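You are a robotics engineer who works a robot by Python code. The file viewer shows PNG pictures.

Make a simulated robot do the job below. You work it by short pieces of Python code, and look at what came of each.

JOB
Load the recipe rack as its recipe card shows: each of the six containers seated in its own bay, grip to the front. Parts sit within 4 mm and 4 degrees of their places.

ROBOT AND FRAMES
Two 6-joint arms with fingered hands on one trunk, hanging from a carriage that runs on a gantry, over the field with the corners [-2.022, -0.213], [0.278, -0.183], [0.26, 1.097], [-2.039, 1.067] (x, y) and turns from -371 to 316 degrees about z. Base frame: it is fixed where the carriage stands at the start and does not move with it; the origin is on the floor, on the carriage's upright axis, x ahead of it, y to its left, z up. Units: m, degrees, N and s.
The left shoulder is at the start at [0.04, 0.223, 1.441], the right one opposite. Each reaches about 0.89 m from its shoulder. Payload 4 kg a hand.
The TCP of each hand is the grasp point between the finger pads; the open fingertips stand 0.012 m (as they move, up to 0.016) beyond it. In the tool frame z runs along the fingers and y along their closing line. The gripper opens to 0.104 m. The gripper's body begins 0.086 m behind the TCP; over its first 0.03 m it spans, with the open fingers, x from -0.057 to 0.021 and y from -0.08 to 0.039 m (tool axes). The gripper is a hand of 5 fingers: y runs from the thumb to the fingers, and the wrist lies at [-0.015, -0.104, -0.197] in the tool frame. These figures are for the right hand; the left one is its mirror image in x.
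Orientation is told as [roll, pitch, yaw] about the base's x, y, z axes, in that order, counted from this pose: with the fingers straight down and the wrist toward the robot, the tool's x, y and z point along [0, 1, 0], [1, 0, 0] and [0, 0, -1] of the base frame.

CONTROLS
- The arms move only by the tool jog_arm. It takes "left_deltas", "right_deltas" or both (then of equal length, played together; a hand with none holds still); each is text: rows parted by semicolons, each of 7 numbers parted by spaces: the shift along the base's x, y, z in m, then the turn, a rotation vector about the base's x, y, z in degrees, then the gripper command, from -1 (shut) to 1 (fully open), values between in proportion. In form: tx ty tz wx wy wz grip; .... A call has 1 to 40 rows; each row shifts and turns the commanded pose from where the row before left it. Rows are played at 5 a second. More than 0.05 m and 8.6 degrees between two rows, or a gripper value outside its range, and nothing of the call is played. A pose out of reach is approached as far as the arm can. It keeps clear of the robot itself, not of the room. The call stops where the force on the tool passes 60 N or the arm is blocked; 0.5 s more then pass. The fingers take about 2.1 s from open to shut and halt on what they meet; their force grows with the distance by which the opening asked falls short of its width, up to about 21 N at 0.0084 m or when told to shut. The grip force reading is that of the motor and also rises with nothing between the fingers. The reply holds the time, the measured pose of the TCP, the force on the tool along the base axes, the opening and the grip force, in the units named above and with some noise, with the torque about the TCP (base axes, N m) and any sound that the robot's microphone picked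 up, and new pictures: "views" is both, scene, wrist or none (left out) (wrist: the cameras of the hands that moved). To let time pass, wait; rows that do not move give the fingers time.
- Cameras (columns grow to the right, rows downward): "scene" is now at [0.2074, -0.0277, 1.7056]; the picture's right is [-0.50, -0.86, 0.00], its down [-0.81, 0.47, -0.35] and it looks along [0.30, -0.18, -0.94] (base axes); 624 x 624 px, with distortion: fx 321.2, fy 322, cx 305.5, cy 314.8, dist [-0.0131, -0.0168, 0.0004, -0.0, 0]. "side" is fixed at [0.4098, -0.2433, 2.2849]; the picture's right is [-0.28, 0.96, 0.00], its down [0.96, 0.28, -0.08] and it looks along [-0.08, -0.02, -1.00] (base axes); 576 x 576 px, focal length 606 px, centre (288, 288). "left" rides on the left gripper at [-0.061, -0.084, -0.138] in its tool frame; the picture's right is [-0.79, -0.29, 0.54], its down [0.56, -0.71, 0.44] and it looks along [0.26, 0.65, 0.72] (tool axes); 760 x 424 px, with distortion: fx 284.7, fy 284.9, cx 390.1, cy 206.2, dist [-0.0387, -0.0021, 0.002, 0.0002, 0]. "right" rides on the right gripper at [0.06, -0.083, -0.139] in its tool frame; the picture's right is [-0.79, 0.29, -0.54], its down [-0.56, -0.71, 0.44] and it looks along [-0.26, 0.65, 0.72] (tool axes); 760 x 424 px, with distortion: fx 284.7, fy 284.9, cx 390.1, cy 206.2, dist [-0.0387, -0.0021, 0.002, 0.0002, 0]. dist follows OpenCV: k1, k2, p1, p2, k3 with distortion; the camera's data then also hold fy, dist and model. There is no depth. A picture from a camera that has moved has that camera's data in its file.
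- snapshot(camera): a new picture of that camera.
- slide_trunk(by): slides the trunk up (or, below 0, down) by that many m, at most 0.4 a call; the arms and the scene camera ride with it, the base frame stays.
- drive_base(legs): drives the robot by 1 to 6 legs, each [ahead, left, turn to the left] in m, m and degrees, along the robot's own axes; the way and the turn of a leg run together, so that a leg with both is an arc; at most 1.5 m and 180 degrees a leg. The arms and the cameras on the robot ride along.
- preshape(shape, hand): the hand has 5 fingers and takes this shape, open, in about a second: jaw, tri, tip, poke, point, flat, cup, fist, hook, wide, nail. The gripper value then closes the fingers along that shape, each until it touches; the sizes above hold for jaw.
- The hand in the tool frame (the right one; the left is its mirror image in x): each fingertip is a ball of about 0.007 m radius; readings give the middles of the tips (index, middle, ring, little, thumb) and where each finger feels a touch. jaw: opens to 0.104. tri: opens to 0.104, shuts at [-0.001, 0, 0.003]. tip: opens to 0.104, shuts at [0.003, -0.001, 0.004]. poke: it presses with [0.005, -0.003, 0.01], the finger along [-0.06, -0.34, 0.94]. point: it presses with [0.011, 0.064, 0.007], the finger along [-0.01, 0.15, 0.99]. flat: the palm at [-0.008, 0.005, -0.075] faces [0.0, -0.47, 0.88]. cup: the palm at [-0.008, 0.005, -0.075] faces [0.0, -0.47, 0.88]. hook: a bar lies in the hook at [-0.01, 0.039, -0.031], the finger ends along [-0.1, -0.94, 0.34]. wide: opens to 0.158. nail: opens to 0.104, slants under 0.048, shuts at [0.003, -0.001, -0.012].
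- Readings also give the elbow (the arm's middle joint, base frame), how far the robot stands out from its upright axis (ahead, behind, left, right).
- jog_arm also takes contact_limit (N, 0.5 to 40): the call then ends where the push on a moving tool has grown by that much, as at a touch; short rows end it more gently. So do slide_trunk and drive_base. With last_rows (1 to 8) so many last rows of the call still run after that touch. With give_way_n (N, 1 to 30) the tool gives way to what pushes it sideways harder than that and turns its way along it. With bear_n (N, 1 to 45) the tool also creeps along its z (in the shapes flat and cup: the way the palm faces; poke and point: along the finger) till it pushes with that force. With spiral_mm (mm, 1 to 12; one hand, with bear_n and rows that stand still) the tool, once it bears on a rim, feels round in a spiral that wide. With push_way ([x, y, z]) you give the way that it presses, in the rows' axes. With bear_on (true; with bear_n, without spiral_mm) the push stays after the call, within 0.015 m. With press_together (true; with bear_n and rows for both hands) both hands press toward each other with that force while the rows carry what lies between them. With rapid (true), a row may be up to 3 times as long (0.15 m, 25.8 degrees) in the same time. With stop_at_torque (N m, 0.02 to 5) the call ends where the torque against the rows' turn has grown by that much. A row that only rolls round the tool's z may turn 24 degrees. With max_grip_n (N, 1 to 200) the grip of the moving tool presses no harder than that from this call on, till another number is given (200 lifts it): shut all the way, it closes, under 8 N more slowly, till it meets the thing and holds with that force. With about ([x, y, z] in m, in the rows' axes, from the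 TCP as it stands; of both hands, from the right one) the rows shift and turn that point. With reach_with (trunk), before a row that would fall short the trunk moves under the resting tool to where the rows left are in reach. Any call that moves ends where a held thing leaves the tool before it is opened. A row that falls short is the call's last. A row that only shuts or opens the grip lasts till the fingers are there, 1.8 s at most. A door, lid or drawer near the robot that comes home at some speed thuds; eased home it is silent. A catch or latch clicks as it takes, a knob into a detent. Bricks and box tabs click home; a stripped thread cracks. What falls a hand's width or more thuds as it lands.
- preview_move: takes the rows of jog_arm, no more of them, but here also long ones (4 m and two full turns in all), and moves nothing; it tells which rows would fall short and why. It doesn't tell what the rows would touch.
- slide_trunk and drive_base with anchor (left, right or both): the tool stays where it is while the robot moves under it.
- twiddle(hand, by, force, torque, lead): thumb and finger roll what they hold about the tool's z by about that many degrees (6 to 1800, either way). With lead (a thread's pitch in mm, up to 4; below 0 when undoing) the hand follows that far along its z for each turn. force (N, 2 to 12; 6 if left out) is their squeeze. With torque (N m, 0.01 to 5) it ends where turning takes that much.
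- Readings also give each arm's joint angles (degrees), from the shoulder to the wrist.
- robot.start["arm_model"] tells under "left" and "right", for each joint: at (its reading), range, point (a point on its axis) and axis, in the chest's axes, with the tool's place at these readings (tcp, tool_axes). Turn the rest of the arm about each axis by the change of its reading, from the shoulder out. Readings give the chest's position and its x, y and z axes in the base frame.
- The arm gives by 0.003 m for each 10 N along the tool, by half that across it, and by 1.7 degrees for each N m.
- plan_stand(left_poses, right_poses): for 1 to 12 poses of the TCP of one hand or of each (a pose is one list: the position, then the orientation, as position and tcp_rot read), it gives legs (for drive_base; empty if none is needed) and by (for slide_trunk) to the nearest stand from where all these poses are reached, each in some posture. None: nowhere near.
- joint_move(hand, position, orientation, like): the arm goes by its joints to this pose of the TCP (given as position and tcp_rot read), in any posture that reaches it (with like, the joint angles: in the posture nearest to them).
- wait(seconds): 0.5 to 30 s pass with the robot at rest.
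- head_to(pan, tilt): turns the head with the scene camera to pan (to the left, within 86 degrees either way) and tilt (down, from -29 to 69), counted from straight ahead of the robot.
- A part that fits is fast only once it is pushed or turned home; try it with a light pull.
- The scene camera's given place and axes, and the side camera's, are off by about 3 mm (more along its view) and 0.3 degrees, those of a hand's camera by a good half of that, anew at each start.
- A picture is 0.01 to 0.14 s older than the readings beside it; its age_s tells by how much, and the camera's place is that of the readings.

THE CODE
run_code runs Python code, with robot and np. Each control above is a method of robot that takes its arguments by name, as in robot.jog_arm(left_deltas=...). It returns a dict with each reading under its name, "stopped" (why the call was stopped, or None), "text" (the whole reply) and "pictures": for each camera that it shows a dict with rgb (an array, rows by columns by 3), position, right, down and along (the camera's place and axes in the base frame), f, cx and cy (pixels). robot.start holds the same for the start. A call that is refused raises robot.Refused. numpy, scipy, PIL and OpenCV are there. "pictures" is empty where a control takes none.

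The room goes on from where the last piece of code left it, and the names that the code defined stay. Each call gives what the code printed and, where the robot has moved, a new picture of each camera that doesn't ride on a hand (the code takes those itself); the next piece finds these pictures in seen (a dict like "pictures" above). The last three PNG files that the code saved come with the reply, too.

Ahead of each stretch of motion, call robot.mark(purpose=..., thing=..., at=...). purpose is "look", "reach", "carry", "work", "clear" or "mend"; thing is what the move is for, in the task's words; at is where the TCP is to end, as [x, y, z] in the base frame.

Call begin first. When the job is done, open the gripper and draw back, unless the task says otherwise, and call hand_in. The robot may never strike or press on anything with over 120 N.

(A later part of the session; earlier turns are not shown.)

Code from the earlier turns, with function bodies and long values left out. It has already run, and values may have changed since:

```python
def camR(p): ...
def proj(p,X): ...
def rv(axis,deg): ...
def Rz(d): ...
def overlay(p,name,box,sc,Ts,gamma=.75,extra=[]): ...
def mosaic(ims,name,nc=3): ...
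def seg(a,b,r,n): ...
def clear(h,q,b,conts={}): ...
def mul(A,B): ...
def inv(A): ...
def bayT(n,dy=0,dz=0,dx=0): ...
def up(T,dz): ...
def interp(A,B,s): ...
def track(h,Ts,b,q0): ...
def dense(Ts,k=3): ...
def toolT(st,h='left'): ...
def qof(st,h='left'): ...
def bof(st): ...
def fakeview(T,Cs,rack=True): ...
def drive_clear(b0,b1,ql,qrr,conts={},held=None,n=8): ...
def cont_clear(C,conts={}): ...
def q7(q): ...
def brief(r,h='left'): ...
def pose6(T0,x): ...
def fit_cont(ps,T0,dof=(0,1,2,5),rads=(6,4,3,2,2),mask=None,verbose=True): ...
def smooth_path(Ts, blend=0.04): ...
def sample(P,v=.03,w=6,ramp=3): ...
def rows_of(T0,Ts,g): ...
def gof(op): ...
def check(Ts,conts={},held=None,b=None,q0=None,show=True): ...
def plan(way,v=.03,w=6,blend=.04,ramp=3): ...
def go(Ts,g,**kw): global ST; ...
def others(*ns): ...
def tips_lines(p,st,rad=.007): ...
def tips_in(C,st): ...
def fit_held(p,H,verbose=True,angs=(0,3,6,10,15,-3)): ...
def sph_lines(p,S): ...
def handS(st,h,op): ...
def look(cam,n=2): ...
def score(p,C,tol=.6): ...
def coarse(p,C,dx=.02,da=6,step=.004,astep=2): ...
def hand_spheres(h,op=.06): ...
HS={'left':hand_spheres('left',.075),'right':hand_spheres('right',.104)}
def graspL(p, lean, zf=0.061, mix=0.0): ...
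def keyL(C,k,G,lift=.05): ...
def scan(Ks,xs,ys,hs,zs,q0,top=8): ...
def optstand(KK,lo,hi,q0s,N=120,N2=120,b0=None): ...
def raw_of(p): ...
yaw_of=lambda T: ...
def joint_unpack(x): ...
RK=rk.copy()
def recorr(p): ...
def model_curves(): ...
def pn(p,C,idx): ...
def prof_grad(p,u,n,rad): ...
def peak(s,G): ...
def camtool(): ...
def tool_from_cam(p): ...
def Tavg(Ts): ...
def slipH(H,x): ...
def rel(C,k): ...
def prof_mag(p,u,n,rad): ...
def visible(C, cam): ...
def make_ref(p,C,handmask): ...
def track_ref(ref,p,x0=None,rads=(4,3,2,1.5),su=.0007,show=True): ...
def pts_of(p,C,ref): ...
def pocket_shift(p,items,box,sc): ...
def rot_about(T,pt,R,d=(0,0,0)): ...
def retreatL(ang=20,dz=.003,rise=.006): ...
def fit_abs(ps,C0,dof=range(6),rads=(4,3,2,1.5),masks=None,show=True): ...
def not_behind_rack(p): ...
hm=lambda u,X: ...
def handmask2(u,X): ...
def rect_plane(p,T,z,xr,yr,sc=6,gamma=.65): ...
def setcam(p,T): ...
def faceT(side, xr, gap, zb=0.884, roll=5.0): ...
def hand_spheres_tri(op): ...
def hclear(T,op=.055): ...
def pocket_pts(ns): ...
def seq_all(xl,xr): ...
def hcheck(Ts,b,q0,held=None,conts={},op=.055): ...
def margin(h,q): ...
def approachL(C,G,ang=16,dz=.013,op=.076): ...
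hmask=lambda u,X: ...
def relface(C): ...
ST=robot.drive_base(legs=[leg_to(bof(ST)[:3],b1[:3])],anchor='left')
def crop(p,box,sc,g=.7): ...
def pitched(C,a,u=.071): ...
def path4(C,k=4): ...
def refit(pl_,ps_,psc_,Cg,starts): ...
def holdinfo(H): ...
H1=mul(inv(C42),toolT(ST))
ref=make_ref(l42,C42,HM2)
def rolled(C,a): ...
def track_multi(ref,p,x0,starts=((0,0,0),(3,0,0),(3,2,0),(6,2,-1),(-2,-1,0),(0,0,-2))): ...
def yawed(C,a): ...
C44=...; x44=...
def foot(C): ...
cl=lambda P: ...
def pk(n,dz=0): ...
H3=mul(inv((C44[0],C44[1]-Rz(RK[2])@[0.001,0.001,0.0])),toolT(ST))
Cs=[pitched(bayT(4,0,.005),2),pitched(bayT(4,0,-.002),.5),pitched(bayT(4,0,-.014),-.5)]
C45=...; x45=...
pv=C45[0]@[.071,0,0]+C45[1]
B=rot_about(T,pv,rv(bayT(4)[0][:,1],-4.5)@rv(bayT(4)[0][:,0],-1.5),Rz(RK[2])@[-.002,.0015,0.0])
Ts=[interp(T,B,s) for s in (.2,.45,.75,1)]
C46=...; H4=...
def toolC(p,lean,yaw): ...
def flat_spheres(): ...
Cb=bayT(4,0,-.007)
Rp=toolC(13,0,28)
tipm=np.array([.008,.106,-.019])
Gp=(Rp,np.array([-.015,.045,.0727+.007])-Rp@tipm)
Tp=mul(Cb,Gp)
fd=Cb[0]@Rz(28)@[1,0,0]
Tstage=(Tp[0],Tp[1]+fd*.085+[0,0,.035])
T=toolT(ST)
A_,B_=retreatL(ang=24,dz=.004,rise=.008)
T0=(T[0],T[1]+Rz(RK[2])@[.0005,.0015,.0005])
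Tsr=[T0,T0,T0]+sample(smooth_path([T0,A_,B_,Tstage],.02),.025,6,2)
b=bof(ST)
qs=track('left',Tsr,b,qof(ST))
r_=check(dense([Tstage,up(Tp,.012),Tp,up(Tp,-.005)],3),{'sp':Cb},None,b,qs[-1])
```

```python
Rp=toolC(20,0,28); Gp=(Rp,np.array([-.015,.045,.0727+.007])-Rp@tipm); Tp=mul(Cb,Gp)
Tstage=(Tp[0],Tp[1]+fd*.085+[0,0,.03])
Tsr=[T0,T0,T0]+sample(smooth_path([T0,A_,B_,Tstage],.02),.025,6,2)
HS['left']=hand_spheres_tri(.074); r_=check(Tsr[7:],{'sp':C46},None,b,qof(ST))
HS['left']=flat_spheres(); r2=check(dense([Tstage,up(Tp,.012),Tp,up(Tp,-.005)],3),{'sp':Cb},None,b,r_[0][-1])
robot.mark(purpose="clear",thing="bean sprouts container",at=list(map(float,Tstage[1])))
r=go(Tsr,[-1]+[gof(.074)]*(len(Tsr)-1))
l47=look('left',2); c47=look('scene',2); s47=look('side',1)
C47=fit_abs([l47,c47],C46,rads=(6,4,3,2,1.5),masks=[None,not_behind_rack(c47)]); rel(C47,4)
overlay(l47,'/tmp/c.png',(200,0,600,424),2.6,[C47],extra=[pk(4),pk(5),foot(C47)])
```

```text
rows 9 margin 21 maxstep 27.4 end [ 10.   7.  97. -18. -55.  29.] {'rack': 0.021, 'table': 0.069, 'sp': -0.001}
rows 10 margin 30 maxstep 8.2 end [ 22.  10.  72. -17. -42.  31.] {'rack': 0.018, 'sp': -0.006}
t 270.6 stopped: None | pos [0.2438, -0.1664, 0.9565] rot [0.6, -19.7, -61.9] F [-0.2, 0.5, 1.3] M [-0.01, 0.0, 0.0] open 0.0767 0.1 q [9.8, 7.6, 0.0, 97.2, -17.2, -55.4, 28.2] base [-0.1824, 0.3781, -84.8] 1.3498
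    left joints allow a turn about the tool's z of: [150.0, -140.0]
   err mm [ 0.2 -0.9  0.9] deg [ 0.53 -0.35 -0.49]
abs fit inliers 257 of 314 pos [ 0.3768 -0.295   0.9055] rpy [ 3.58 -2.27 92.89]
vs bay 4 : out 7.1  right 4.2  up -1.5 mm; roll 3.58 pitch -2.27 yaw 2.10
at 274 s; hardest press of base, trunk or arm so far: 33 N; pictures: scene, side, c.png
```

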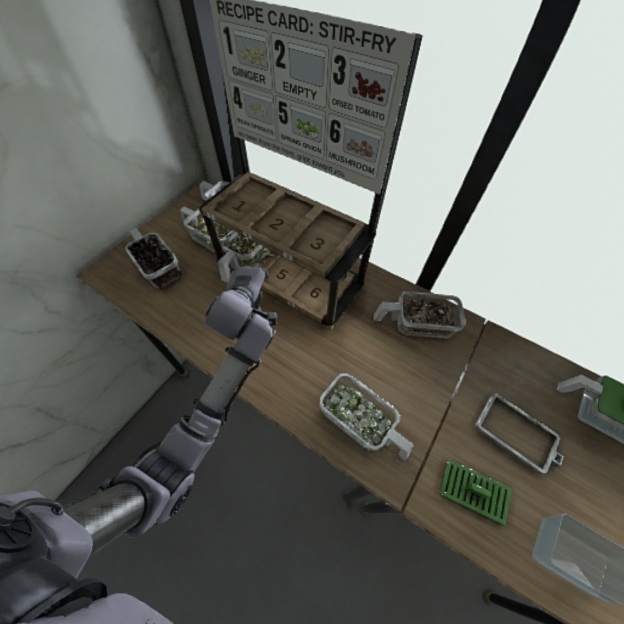

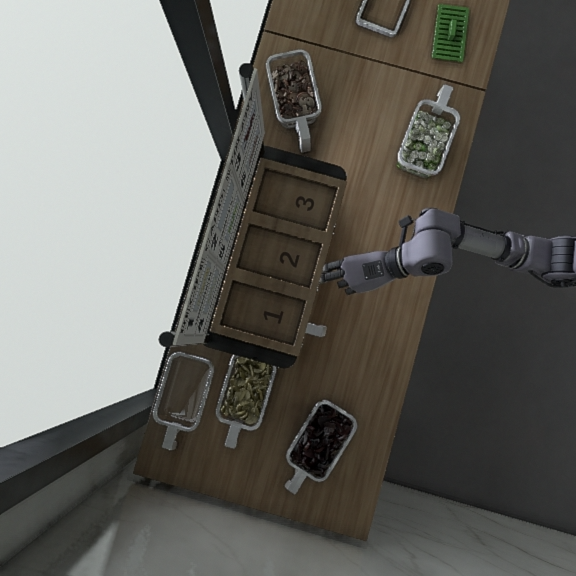

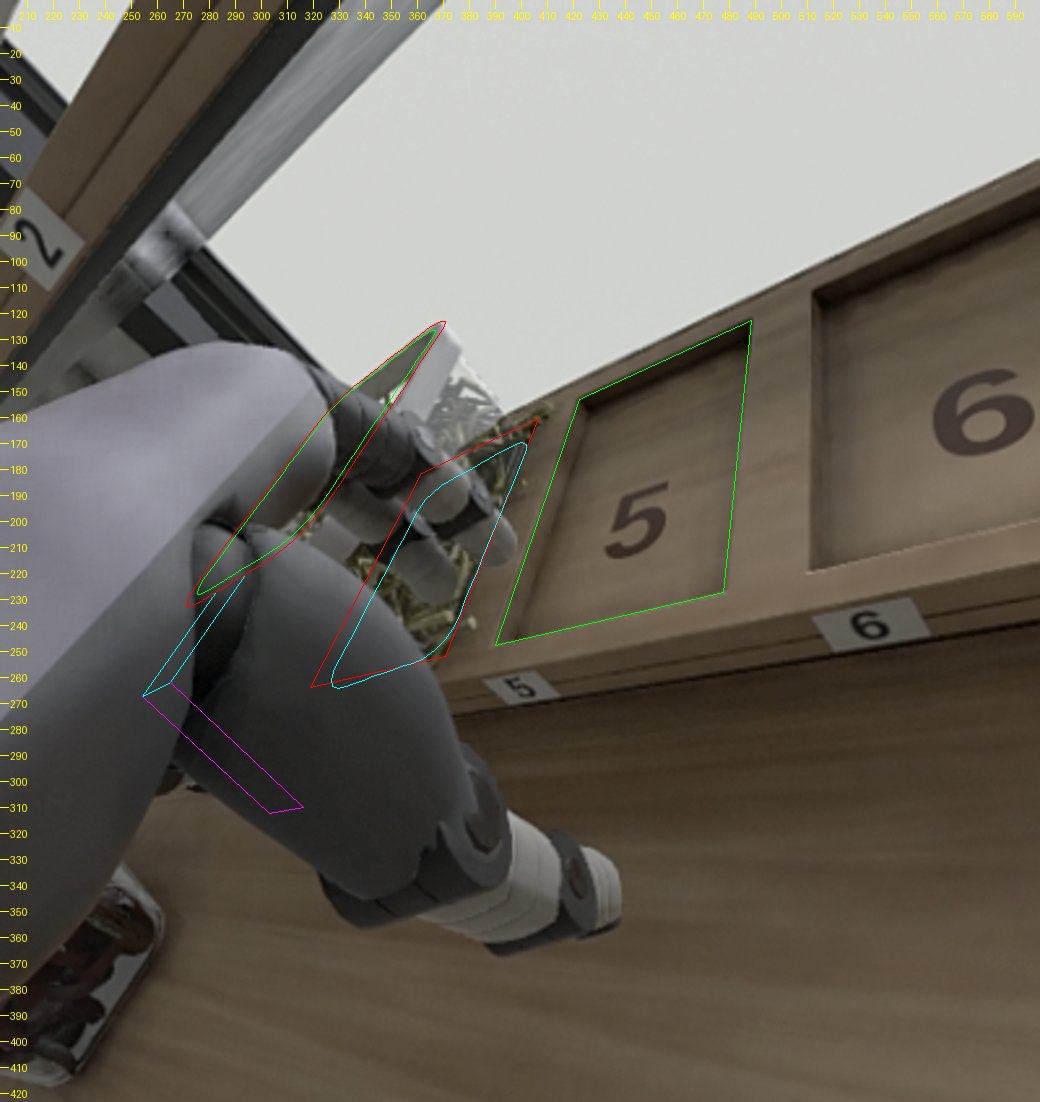

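```python
robot.mark(purpose="reach",thing="bean sprouts container",at=list(map(float,Tp[1])))
ST=robot.preshape(shape='flat',hand='left'); brief(ST); print(ST['left_fingertips'])
l48=look('left',2); c48=look('scene',2); s48=look('side',2)
mosaic([overlay(l48,'/tmp/a.png',(220,60,460,360),3.2,[C46],extra=[pk(4),pk(5),foot(C46)]),overlay(c48,'/tmp/a.png',(205,215,285,295),9,[C46]),overlay(s48,'/tmp/a.png',(295,305,345,355),12,[C46])],'/tmp/c.png',3)
```

```text
t 275.2 stopped: None | pos [0.2439, -0.1668, 0.9568] rot [0.6, -19.7, -61.9] F [-0.5, -0.5, 0.2] M [-0.03, 0.06, -0.01] open 0.0961 0.1 q [9.8, 7.6, 0.0, 97.2, -17.0, -55.4, 28.1] base [-0.1824, 0.3781, -84.8] 1.3498
[[-0.0152, 0.0905, -0.019], [0.0097, 0.1001, -0.0139], [0.0338, 0.0896, -0.016], [0.0578, 0.0652, -0.0263], [-0.0445, 0.0537, -0.0459]]
at 279 s; hardest press of base, trunk or arm so far: 33 N; pictures: scene, side, a.png
```

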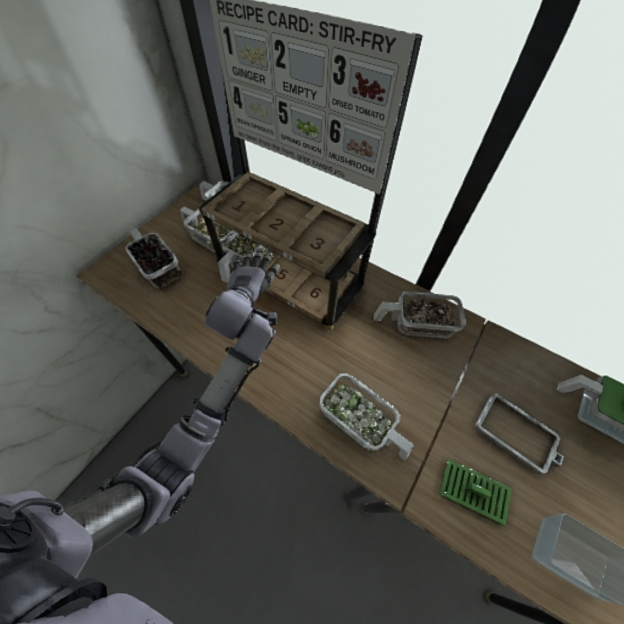

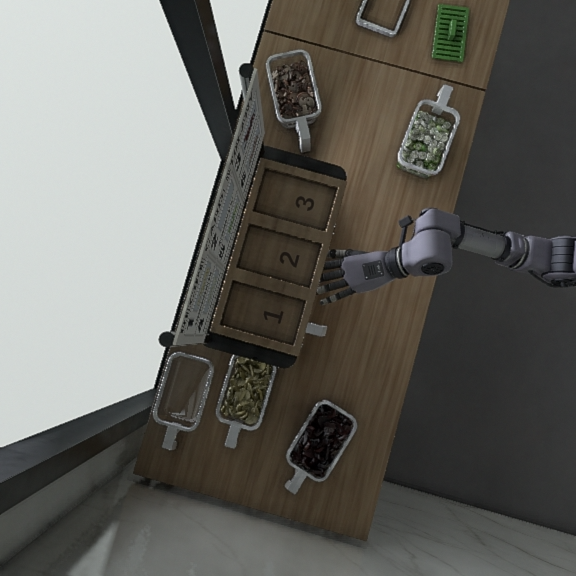

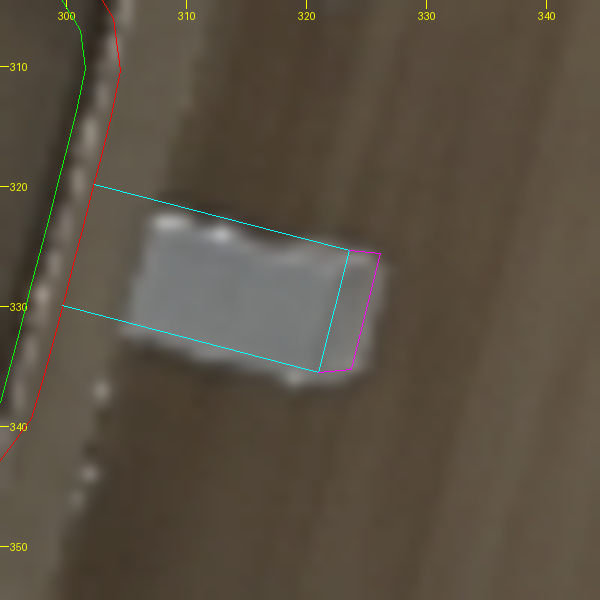

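View /tmp/c.png

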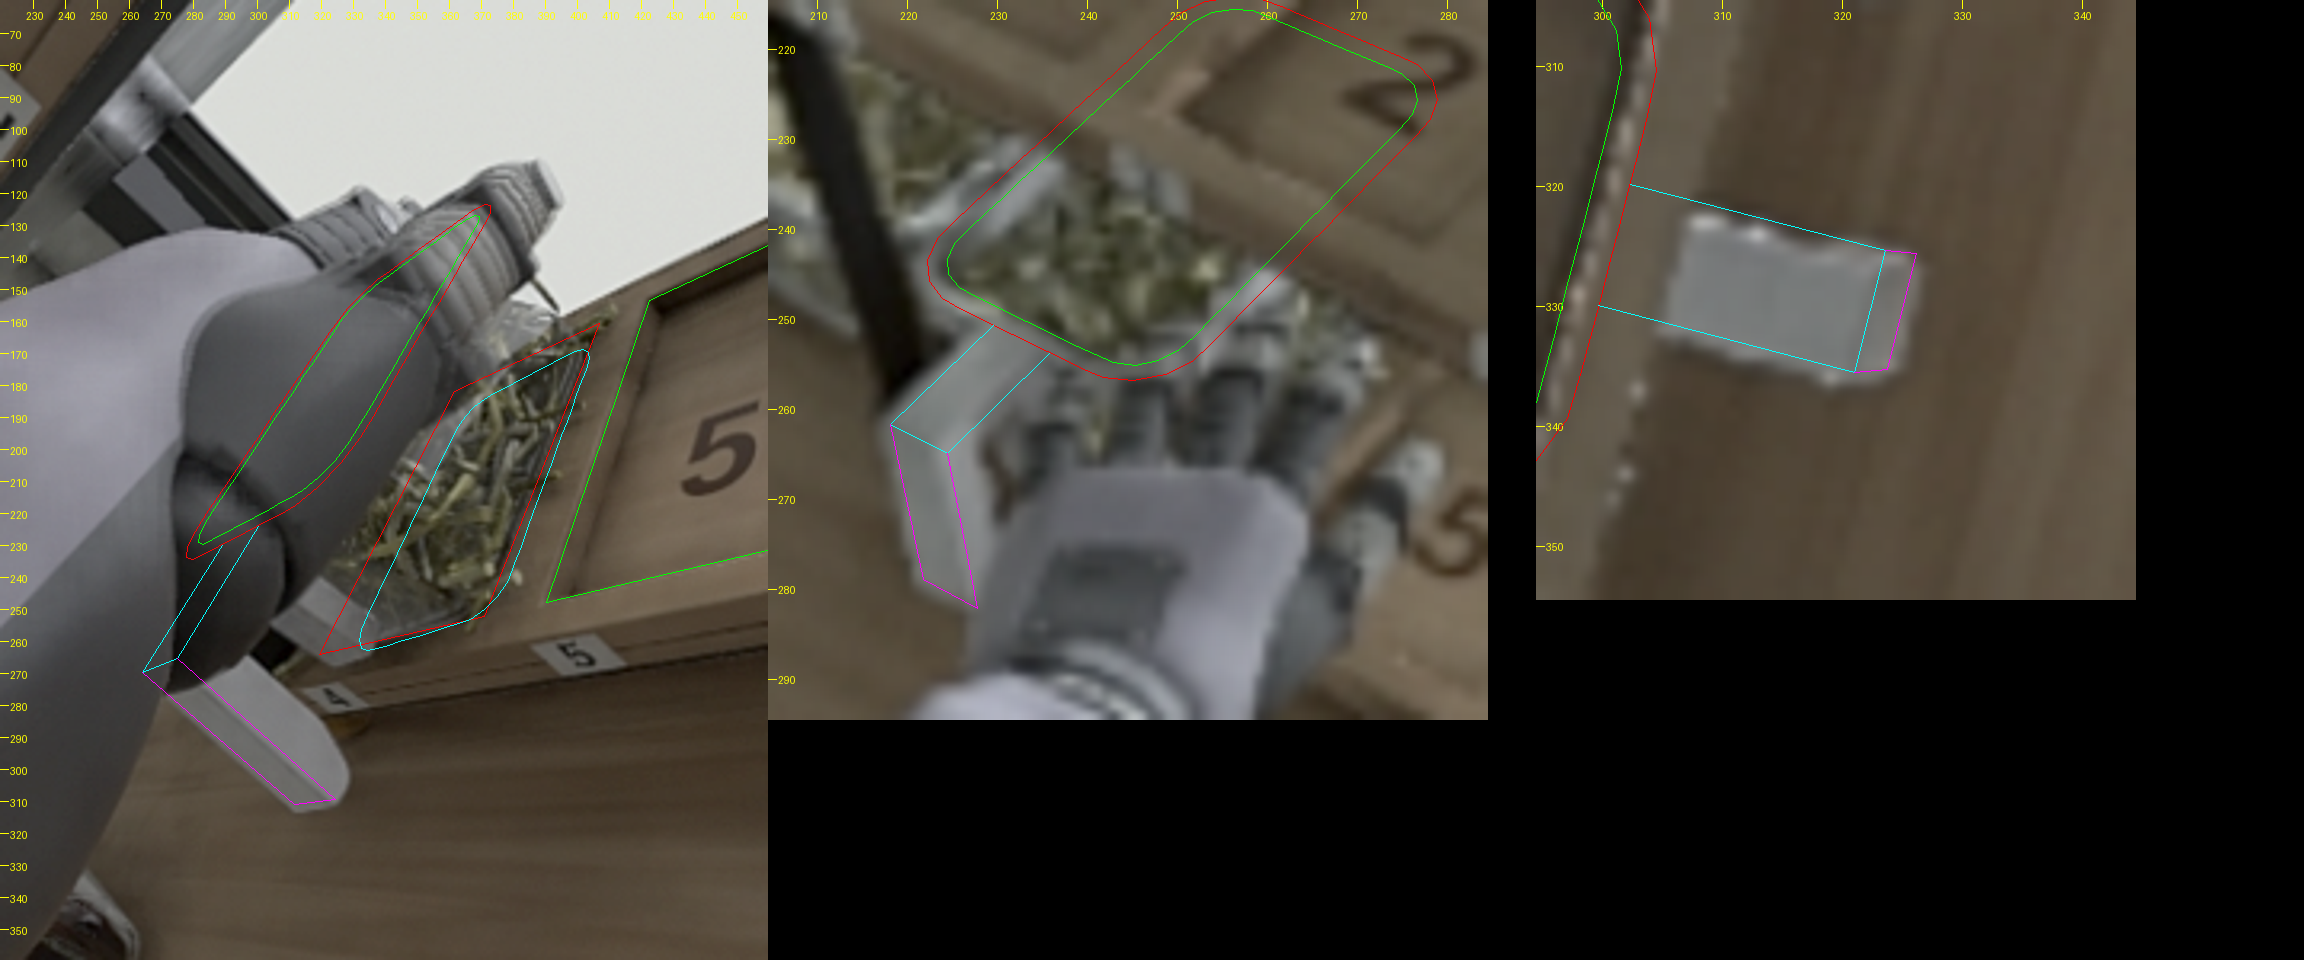

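```python
tipm=np.array([.0097,.104,-.017])
Pw=C46[0]@[-.012,.045,.0727+.007]+C46[1]; Rw=Tp[0]; Tp=(Rw,Pw-Rw@tipm)
robot.mark(purpose="work",thing="bean sprouts container",at=list(map(float,Tp[1])))
Ts=plan([(Rw,Tp[1]+fd*.02+[0,0,.016]),up(Tp,.008)],v=.025,w=3,blend=.01,ramp=2)
HS['left']=flat_spheres(); r_=check(Ts,{'sp':C46})
if r_[1]['rack']>.004:
    r=go(Ts,1); print(tips_in(C46,ST))
    T=toolT(ST); Ts=[(Rw,Tp[1]+[0,0,z]) for z in np.arange(.005,-.0151,-.0015)]
    r=go(Ts,1,contact_limit=15); print(tips_in(C46,ST))
    ST=robot.wait(seconds=1.5); brief(ST); print(tips_in(C46,ST))
    l49=look('left',1); c49=look('scene',1); s49=look('side',1)
    mosaic([overlay(l49,'/tmp/a.png',(200,60,460,400),3.,[C46],extra=[pk(4),pk(5),foot(C46)]),overlay(c49,'/tmp/a.png',(205,215,285,295),9,[C46]),overlay(s49,'/tmp/a.png',(295,305,345,355),12,[C46])],'/tmp/c.png',3)
```

```text
rows 6 margin 31 maxstep 5.7 end [ 23.  10.  75. -15. -46.  30.] {'rack': 0.017, 'sp': 0.009}
t 280.9 stopped: None | pos [0.2861, -0.2393, 0.9371] rot [0.1, -19.7, -61.3] F [-0.3, -0.6, -0.2] M [-0.03, 0.0, -0.01] open 0.0961 0.0 q [22.7, 10.2, 0.0, 74.9, -15.2, -45.7, 29.6] base [-0.1824, 0.3781, -84.8] 1.3498
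    left joints allow a turn about the tool's z of: [110.0, -100.0]
   err mm [-0.4  0.5 -1.5] deg [ 0.31  0.06 -0.06]
[[-14.1  73.1  89.2]
 [-12.9  45.4  88.1]
 [  7.8  27.6  91. ]
 [ 40.3  16.8  95.3]
 [ 15.  116.4  94. ]]
t 284.5 stopped: None | pos [0.2856, -0.2424, 0.9183] rot [-0.4, -21.1, -61.2] F [1.1, -0.6, 3.4] M [-0.27, -0.16, -0.01] open 0.0961 0.0 q [22.0, 10.0, 0.0, 71.5, -17.6, -40.5, 32.4] base [-0.1824, 0.3781, -84.8] 1.3498
    left_touch: [-, [0.0088, 0.1044, -0.0174], -, -, -]
    left joints allow a turn about the tool's z of: [110.0, -100.0]
   err mm [-0.9 -2.6  2.2] deg [-1.14 -0.2  -0.13]
[[-15.8  73.2  72.5]
 [-14.7  45.   74. ]
 [  6.   27.7  73.9]
 [ 38.6  16.8  77.4]
 [ 13.6 116.5  76.4]]
t 286.4 stopped: None | pos [0.2869, -0.2424, 0.9186] rot [-0.5, -21.0, -61.0] F [2.5, 0.2, 3.8] M [-0.26, -0.08, 0.1] open 0.0961 0.1 q [22.0, 10.0, 0.0, 71.5, -17.7, -40.6, 32.7] base [-0.1824, 0.3781, -84.8] 1.3498
    left_mean force: [1.73, -0.38, 4.08]
    left_touch: [-, [0.0065, 0.1001, -0.0191], -, -, -]
    right_mean force: [0.19, -0.05, -0.21]
[[-15.8  71.6  72.8]
 [-14.2  44.   72.2]
 [  6.1  26.1  74.1]
 [ 38.8  15.3  77.6]
 [ 13.4 114.9  76.8]]
at 288 s; hardest press of base, trunk or arm so far: 33 N; pictures: scene, side, a.png
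```

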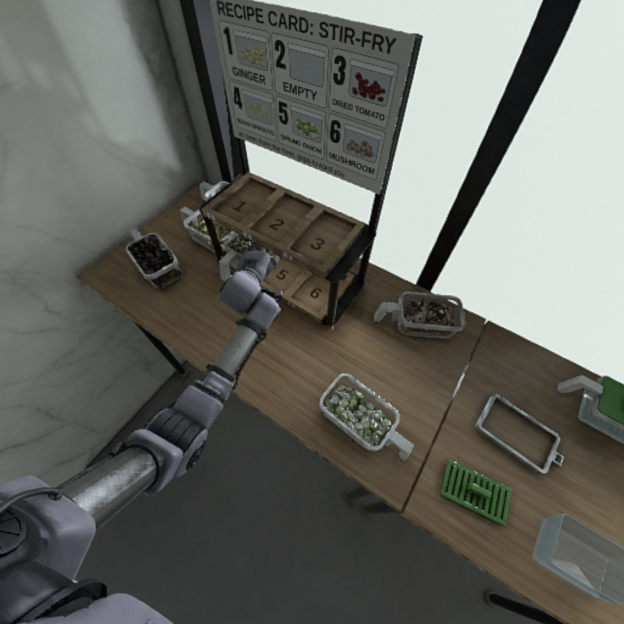

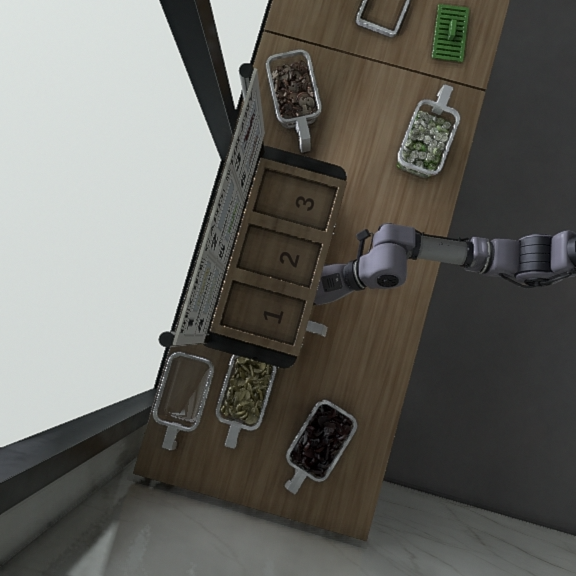

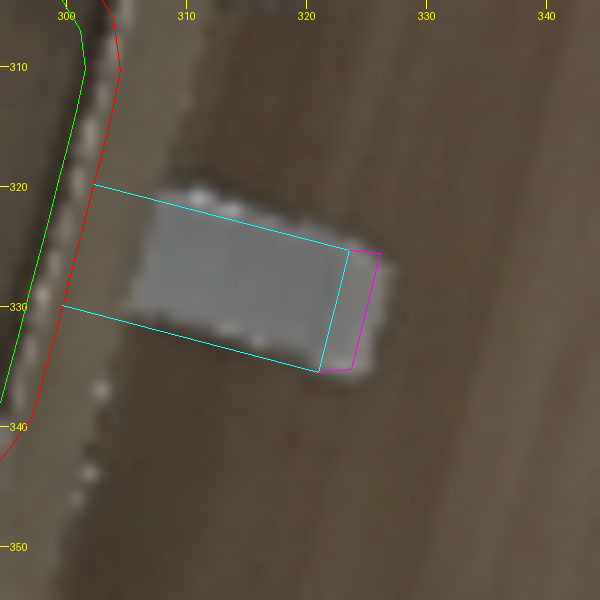

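View /tmp/c.png

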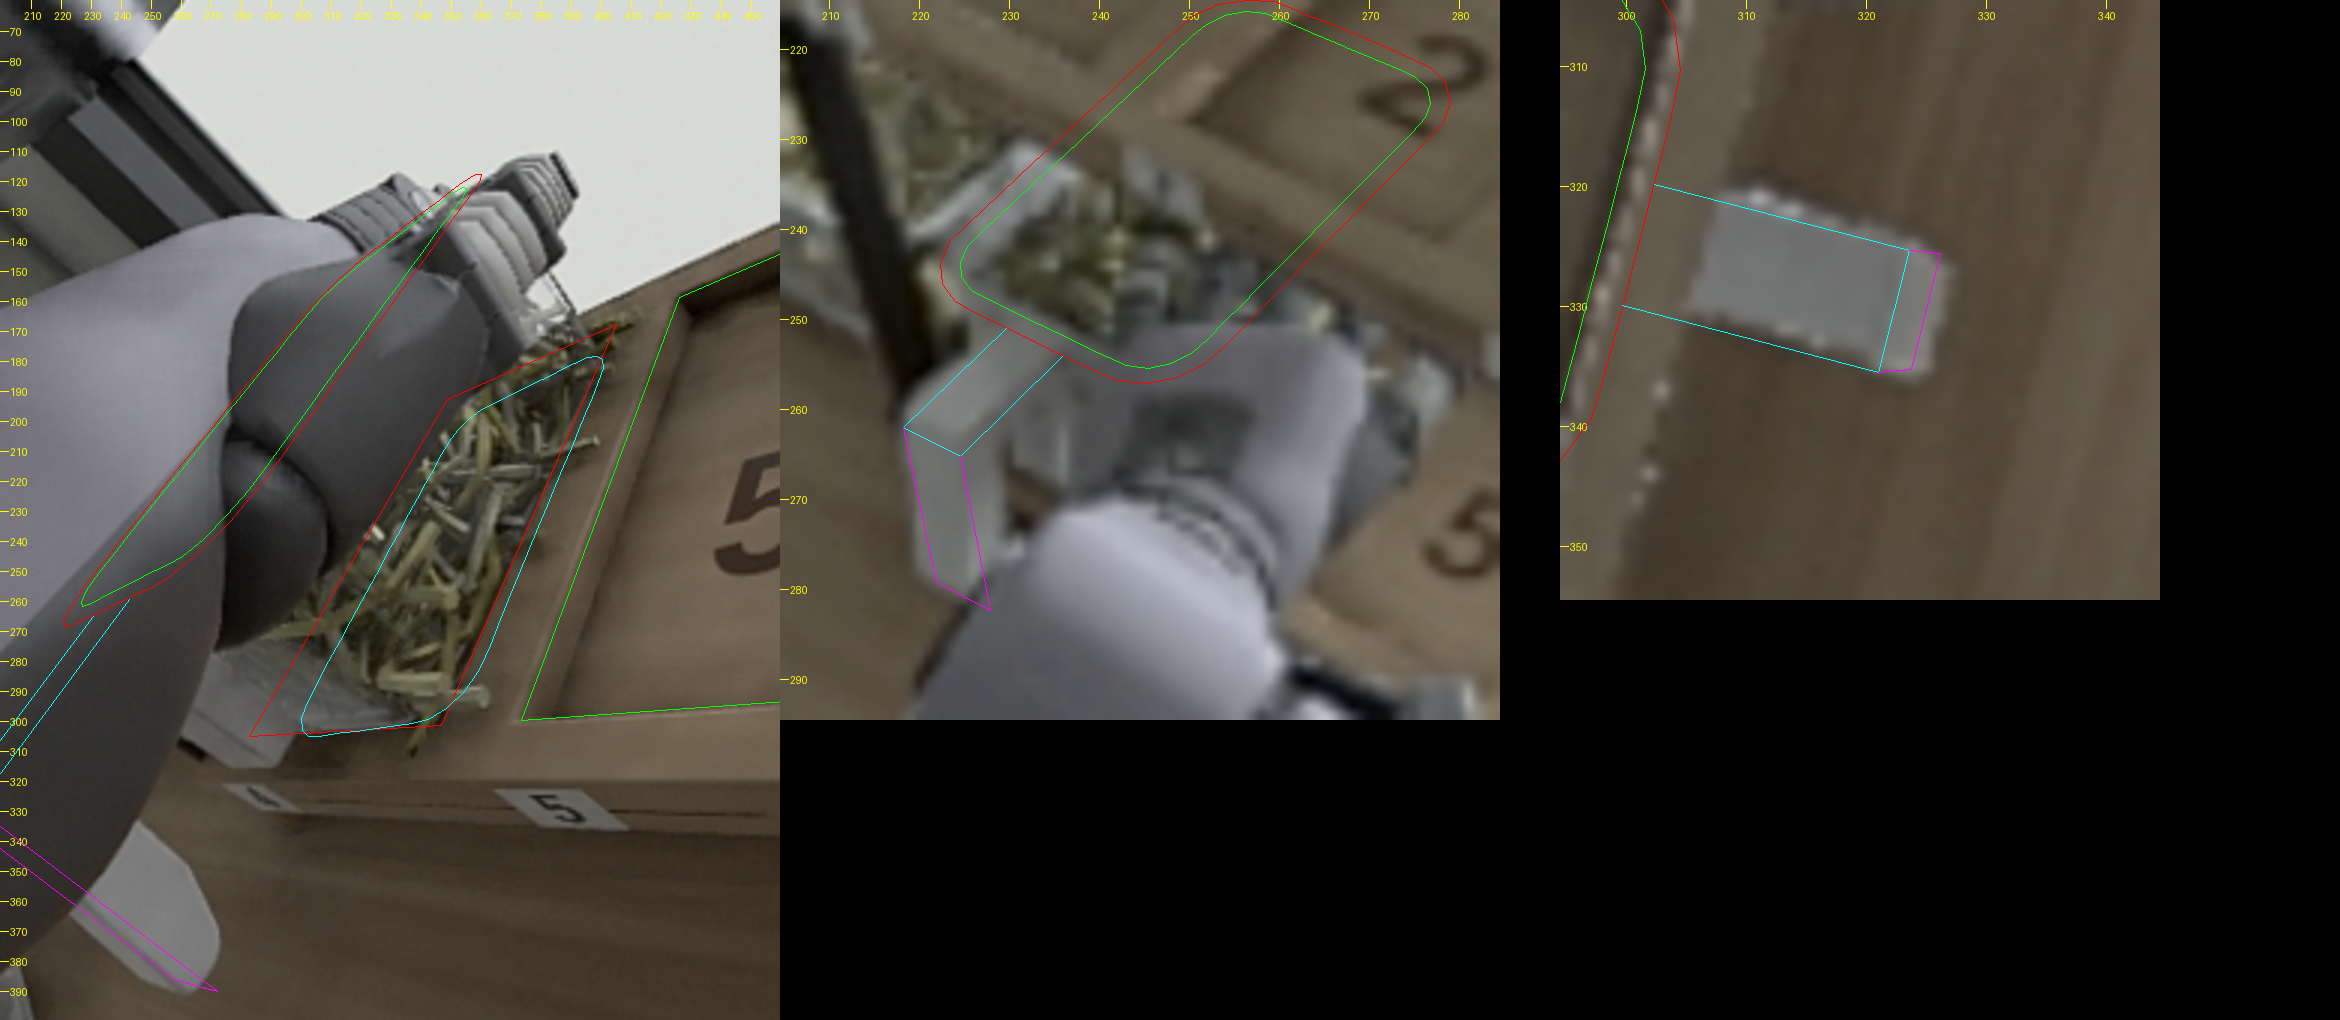

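```python
def touch_in(C,st):
    T=toolT(st); out=[]
    for t in st['left_touch'] if not isinstance(st['left_touch'],str) else []:
        out.append(None if t is None or isinstance(t,str) else (((np.array(t)@T[0].T+T[1]-C[1])@C[0])*1000).round(1).tolist())
    return out
S4=bayT(4,0,-.009)
print(ST['left_fingertips'],ST['left_touch']); print(tips_in(S4,ST)[1],touch_in(S4,ST))
T=toolT(ST); Ts=[up(T,-z) for z in np.arange(.0015,.0121,.0015)]
r=go(Ts+[Ts[-1]]*4,1,contact_limit=7); print(tips_in(S4,ST),touch_in(S4,ST))
ST=robot.wait(seconds=1.5); brief(ST); print(tips_in(S4,ST)[1],touch_in(S4,ST))
l50=look('left',1); c50=look('scene',1); s50=look('side',1)
mosaic([overlay(l50,'/tmp/a.png',(200,60,460,400),3.,[S4],extra=[pk(4),pk(5),foot(S4)]),overlay(c50,'/tmp/a.png',(205,215,285,295),9,[S4]),overlay(s50,'/tmp/a.png',(295,305,345,355),12,[S4])],'/tmp/c.png',3)
```

```text
[[-0.0156, 0.096, -0.025], [0.0097, 0.1057, -0.0195], [0.0349, 0.0968, -0.0243], [0.0594, 0.0754, -0.036], [-0.0409, 0.0556, -0.0468]] [None, [0.0065, 0.1001, -0.0191], None, None, None]
[-15.2  41.4  76.6] [None, [-12.2, 46.6, 74.3], None, None, None]
t 295.2 stopped: stopped in row 11 (left hand): the force on the tool changed by as much as was asked; the commanded pose now lies on the row's line, as far along as the tool got | pos [0.2883, -0.2439, 0.9136] rot [-0.5, -22.5, -60.8] F [2.5, -0.8, 5.6] M [-0.33, -0.1, 0.11] open 0.0961 0.1 q [21.5, 9.9, 0.0, 69.7, -20.3, -37.3, 35.5] base [-0.1824, 0.378, -84.8] 1.35
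    left_mean force: [2.18, 1.02, 8.8]
    left_touch: [-, [0.0063, 0.0926, -0.024], -, -, -]
    right_mean force: [0.12, 0.03, 0.22]
    left joints allow a turn about the tool's z of: [110.0, -100.0]
    stopped in row 11 (left hand): the force on the tool changed by as much as was asked; the commanded pose now lies on the row's line, as far along as the tool got
   err mm [ 1.4 -1.5  7. ] deg [-1.31 -0.73  0.2 ]
[[-17.4  68.   75.6]
 [-14.3  41.2  69.9]
 [  5.6  23.   74.8]
 [ 38.6  12.9  77.2]
 [ 10.9 111.8  80.4]] [None, [-4.6, 50.0, 73.2], None, None, None]
t 297.1 stopped: None | pos [0.2894, -0.2426, 0.9125] rot [-0.5, -22.4, -60.7] F [1.1, 0.0, 3.2] M [-0.21, -0.07, 0.13] open 0.0961 0.0 q [21.5, 9.9, 0.0, 69.7, -20.1, -37.5, 35.2] base [-0.1824, 0.3781, -84.8] 1.35
    left_mean force: [1.61, -0.35, 5.01]
    left_touch: [-, [0.0094, 0.0918, -0.0278], -, -, -]
    right_mean force: [0.14, 0.15, 0.08]
[-13.8  38.9  73.5] [None, [0.1, 47.0, 75.1], None, None, None]
at 299 s; hardest press of base, trunk or arm so far: 33 N; pictures: scene, side, a.png
```

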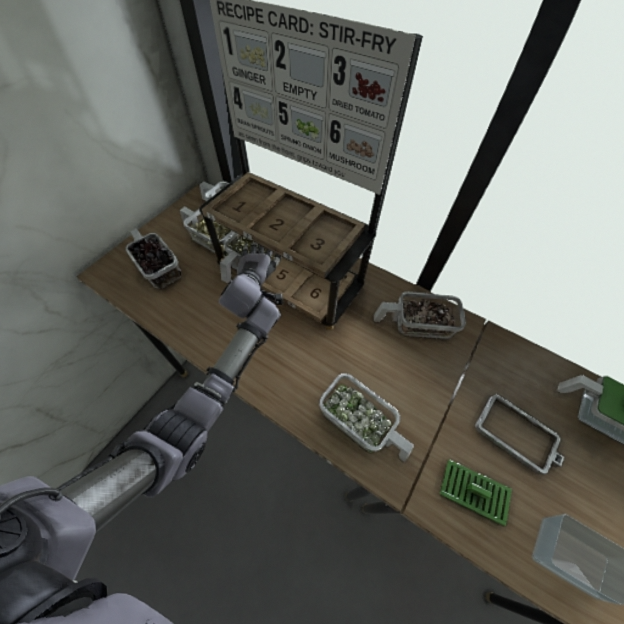

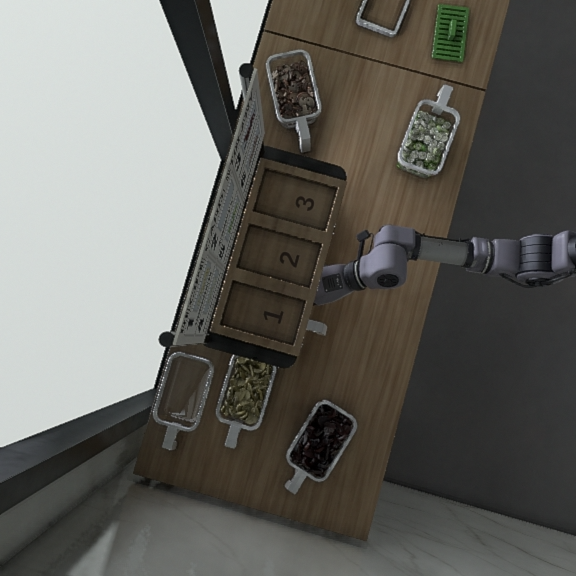

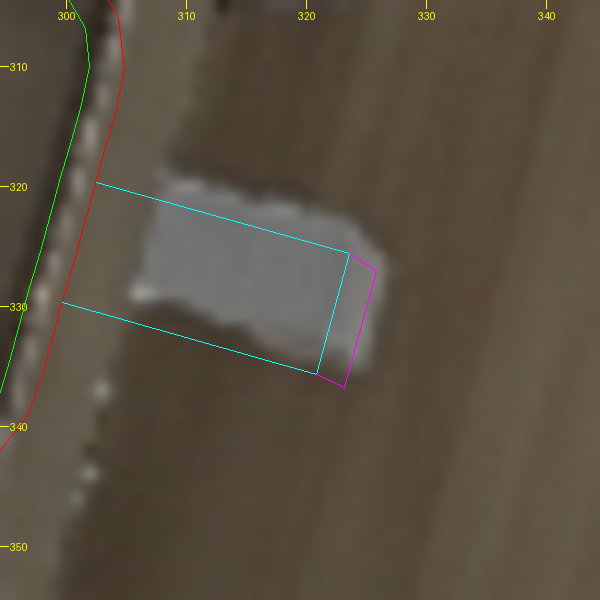

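View /tmp/c.png

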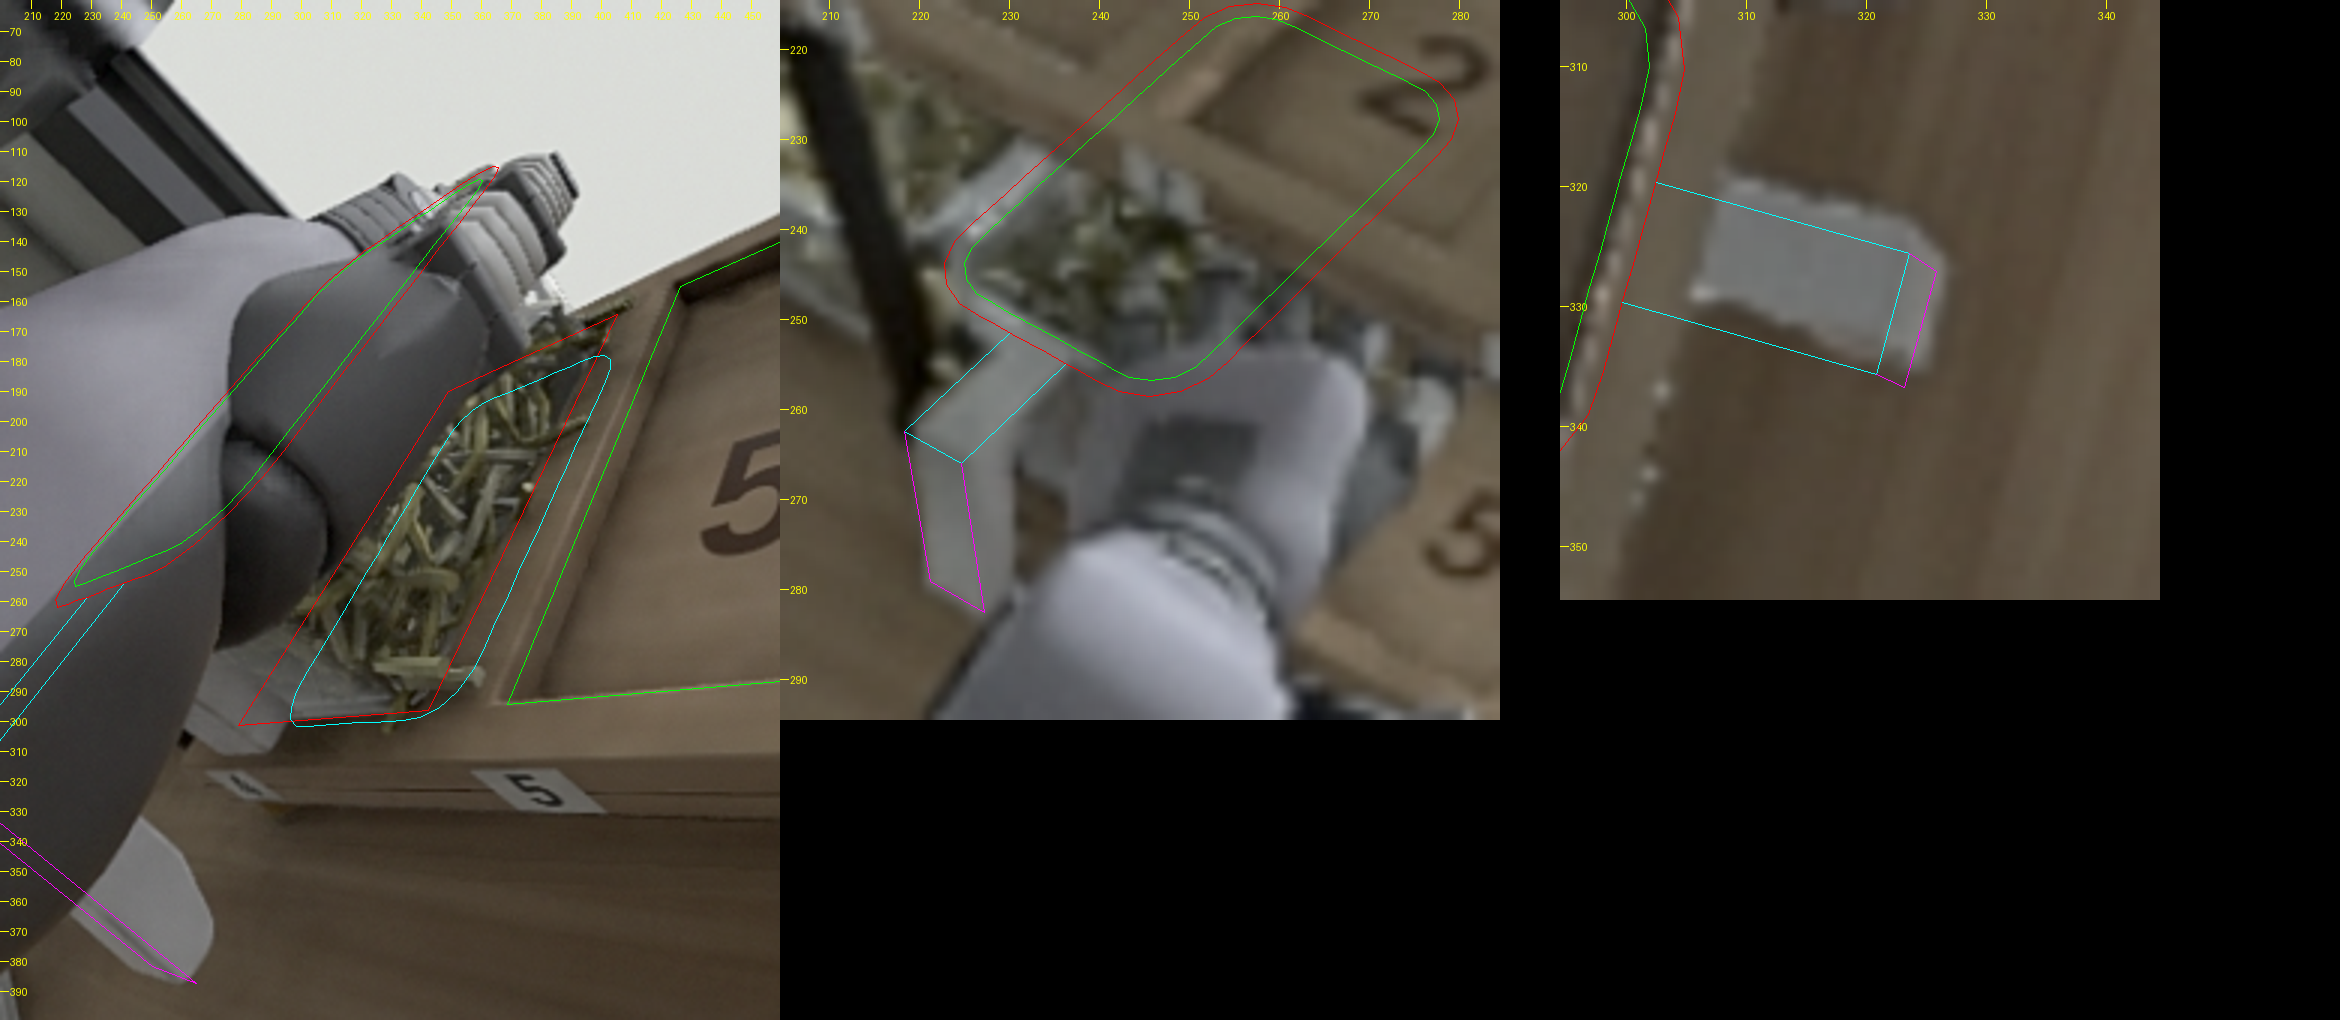

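```python
camT=mul(inv(tool_from_cam(l50)),(camR(l50).T,l50['position']))
def fakecam(T,p=l50):
    q=dict(p); R,t=mul(T,camT); q['position']=t; q['right'],q['down'],q['along']=R.T; return q
rimP=np.array([[.075,.045,.073],[-.075,.045,.073],[-.075,-.045,.073],[.075,-.045,.073],[.129,0,.072],[.138,0,.008],[.07,.04,0],[-.07,.04,0]])
for (p_,yaw,u,v,z) in [(20,0,.2,.03,.10),(25,0,.22,.03,.12),(30,5,.22,.05,.13),(20,0,.25,.0,.12),(30,0,.2,.0,.13),(35,10,.22,.06,.14)]:
    T=mul(S4,(toolC(p_,0,yaw),np.array([u,v,z]))); print((p_,yaw,u,v,z),proj(fakecam(T),rimP@S4[0].T+S4[1]).round().tolist())
```

```text
(20, 0, 0.2, 0.03, 0.1) [[409.0, 187.0], [394.0, 140.0], [348.0, 176.0], [342.0, 235.0], [378.0, 245.0], [420.0, 290.0], [442.0, 231.0], [420.0, 179.0]]
(25, 0, 0.22, 0.03, 0.12) [[424.0, 201.0], [411.0, 159.0], [367.0, 192.0], [362.0, 244.0], [395.0, 252.0], [432.0, 296.0], [454.0, 243.0], [434.0, 195.0]]
(30, 5, 0.22, 0.05, 0.13) [[431.0, 221.0], [427.0, 175.0], [383.0, 205.0], [370.0, 258.0], [396.0, 270.0], [432.0, 316.0], [461.0, 264.0], [450.0, 211.0]]
(20, 0, 0.25, 0.0, 0.12) [[434.0, 165.0], [413.0, 129.0], [370.0, 162.0], [374.0, 208.0], [410.0, 211.0], [444.0, 252.0], [460.0, 206.0], [435.0, 164.0]]
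(30, 0, 0.2, 0.0, 0.13) [[463.0, 210.0], [441.0, 169.0], [394.0, 203.0], [393.0, 255.0], [434.0, 263.0], [473.0, 314.0], [492.0, 257.0], [465.0, 208.0]]
(35, 10, 0.22, 0.06, 0.14) [[445.0, 236.0], [448.0, 188.0], [404.0, 215.0], [384.0, 268.0], [406.0, 283.0], [441.0, 332.0], [475.0, 280.0], [470.0, 225.0]]
at 299 s; hardest press of base, trunk or arm so far: 33 N; pictures: none, as the robot has not moved
```

```python
T=toolT(ST); Tv=mul(S4,(toolC(30,0,5),np.array([.22,.04,.13])))
W1=(Rw,Tp[1]+[0,0,.012]); W2=(Rw,Tp[1]+[0,0,.02]+Rz(RK[2])@[0,.09,0])
Ts=plan([W1,W2,Tv],v=.03,w=6,blend=.02,ramp=2)
HS['left']=flat_spheres(); r_=check(Ts,{'sp':S4})
if r_[1]['rack']>.004:
    robot.mark(purpose="clear",thing="bean sprouts container",at=list(map(float,Tv[1])))
    r=go(Ts,1)
    l51=look('left',2); c51=look('scene',2); s51=look('side',2)
    C51=fit_abs([l51,c51,s51],S4,rads=(4,3,2,1.5),masks=[None,not_behind_rack(c51),not_behind_rack(s51)]); rel(C51,4)
    mosaic([overlay(l51,'/tmp/a.png',(350,150,510,340),5.5,[S4],extra=[pk(4),pk(5)]),overlay(c51,'/tmp/a.png',(205,215,285,295),9,[S4]),overlay(s51,'/tmp/a.png',(295,305,345,355),12,[S4])],'/tmp/c.png',3)
```

```text
rows 10 margin 16 maxstep 11.4 end [-22.  59. 109.   3. -20.  57.] {'rack': 0.013, 'sp': -0.0}
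t 302.2 stopped: None | pos [0.3351, -0.0797, 1.0265] rot [0.0, -28.9, -84.5] F [0.1, 0.0, -0.2] M [0.03, -0.02, 0.02] open 0.0961 0.0 q [-21.9, 59.5, 0.0, 109.8, 4.3, -21.2, 55.6] base [-0.1824, 0.3781, -84.8] 1.3499
    left joints allow a turn about the tool's z of: [20.0, -120.0]
   err mm [-3.1  3.  -1.5] deg [ 1.09  0.11 -0.29]
abs fit inliers 431 of 551 pos [ 0.3806 -0.3     0.9025] rpy [ 3.36 -0.07 92.04]
vs bay 4 : out 2.2  right 0.5  up -4.5 mm; roll 3.36 pitch -0.07 yaw 1.25
at 306 s; hardest press of base, trunk or arm so far: 33 N; pictures: scene, side, a.png
```

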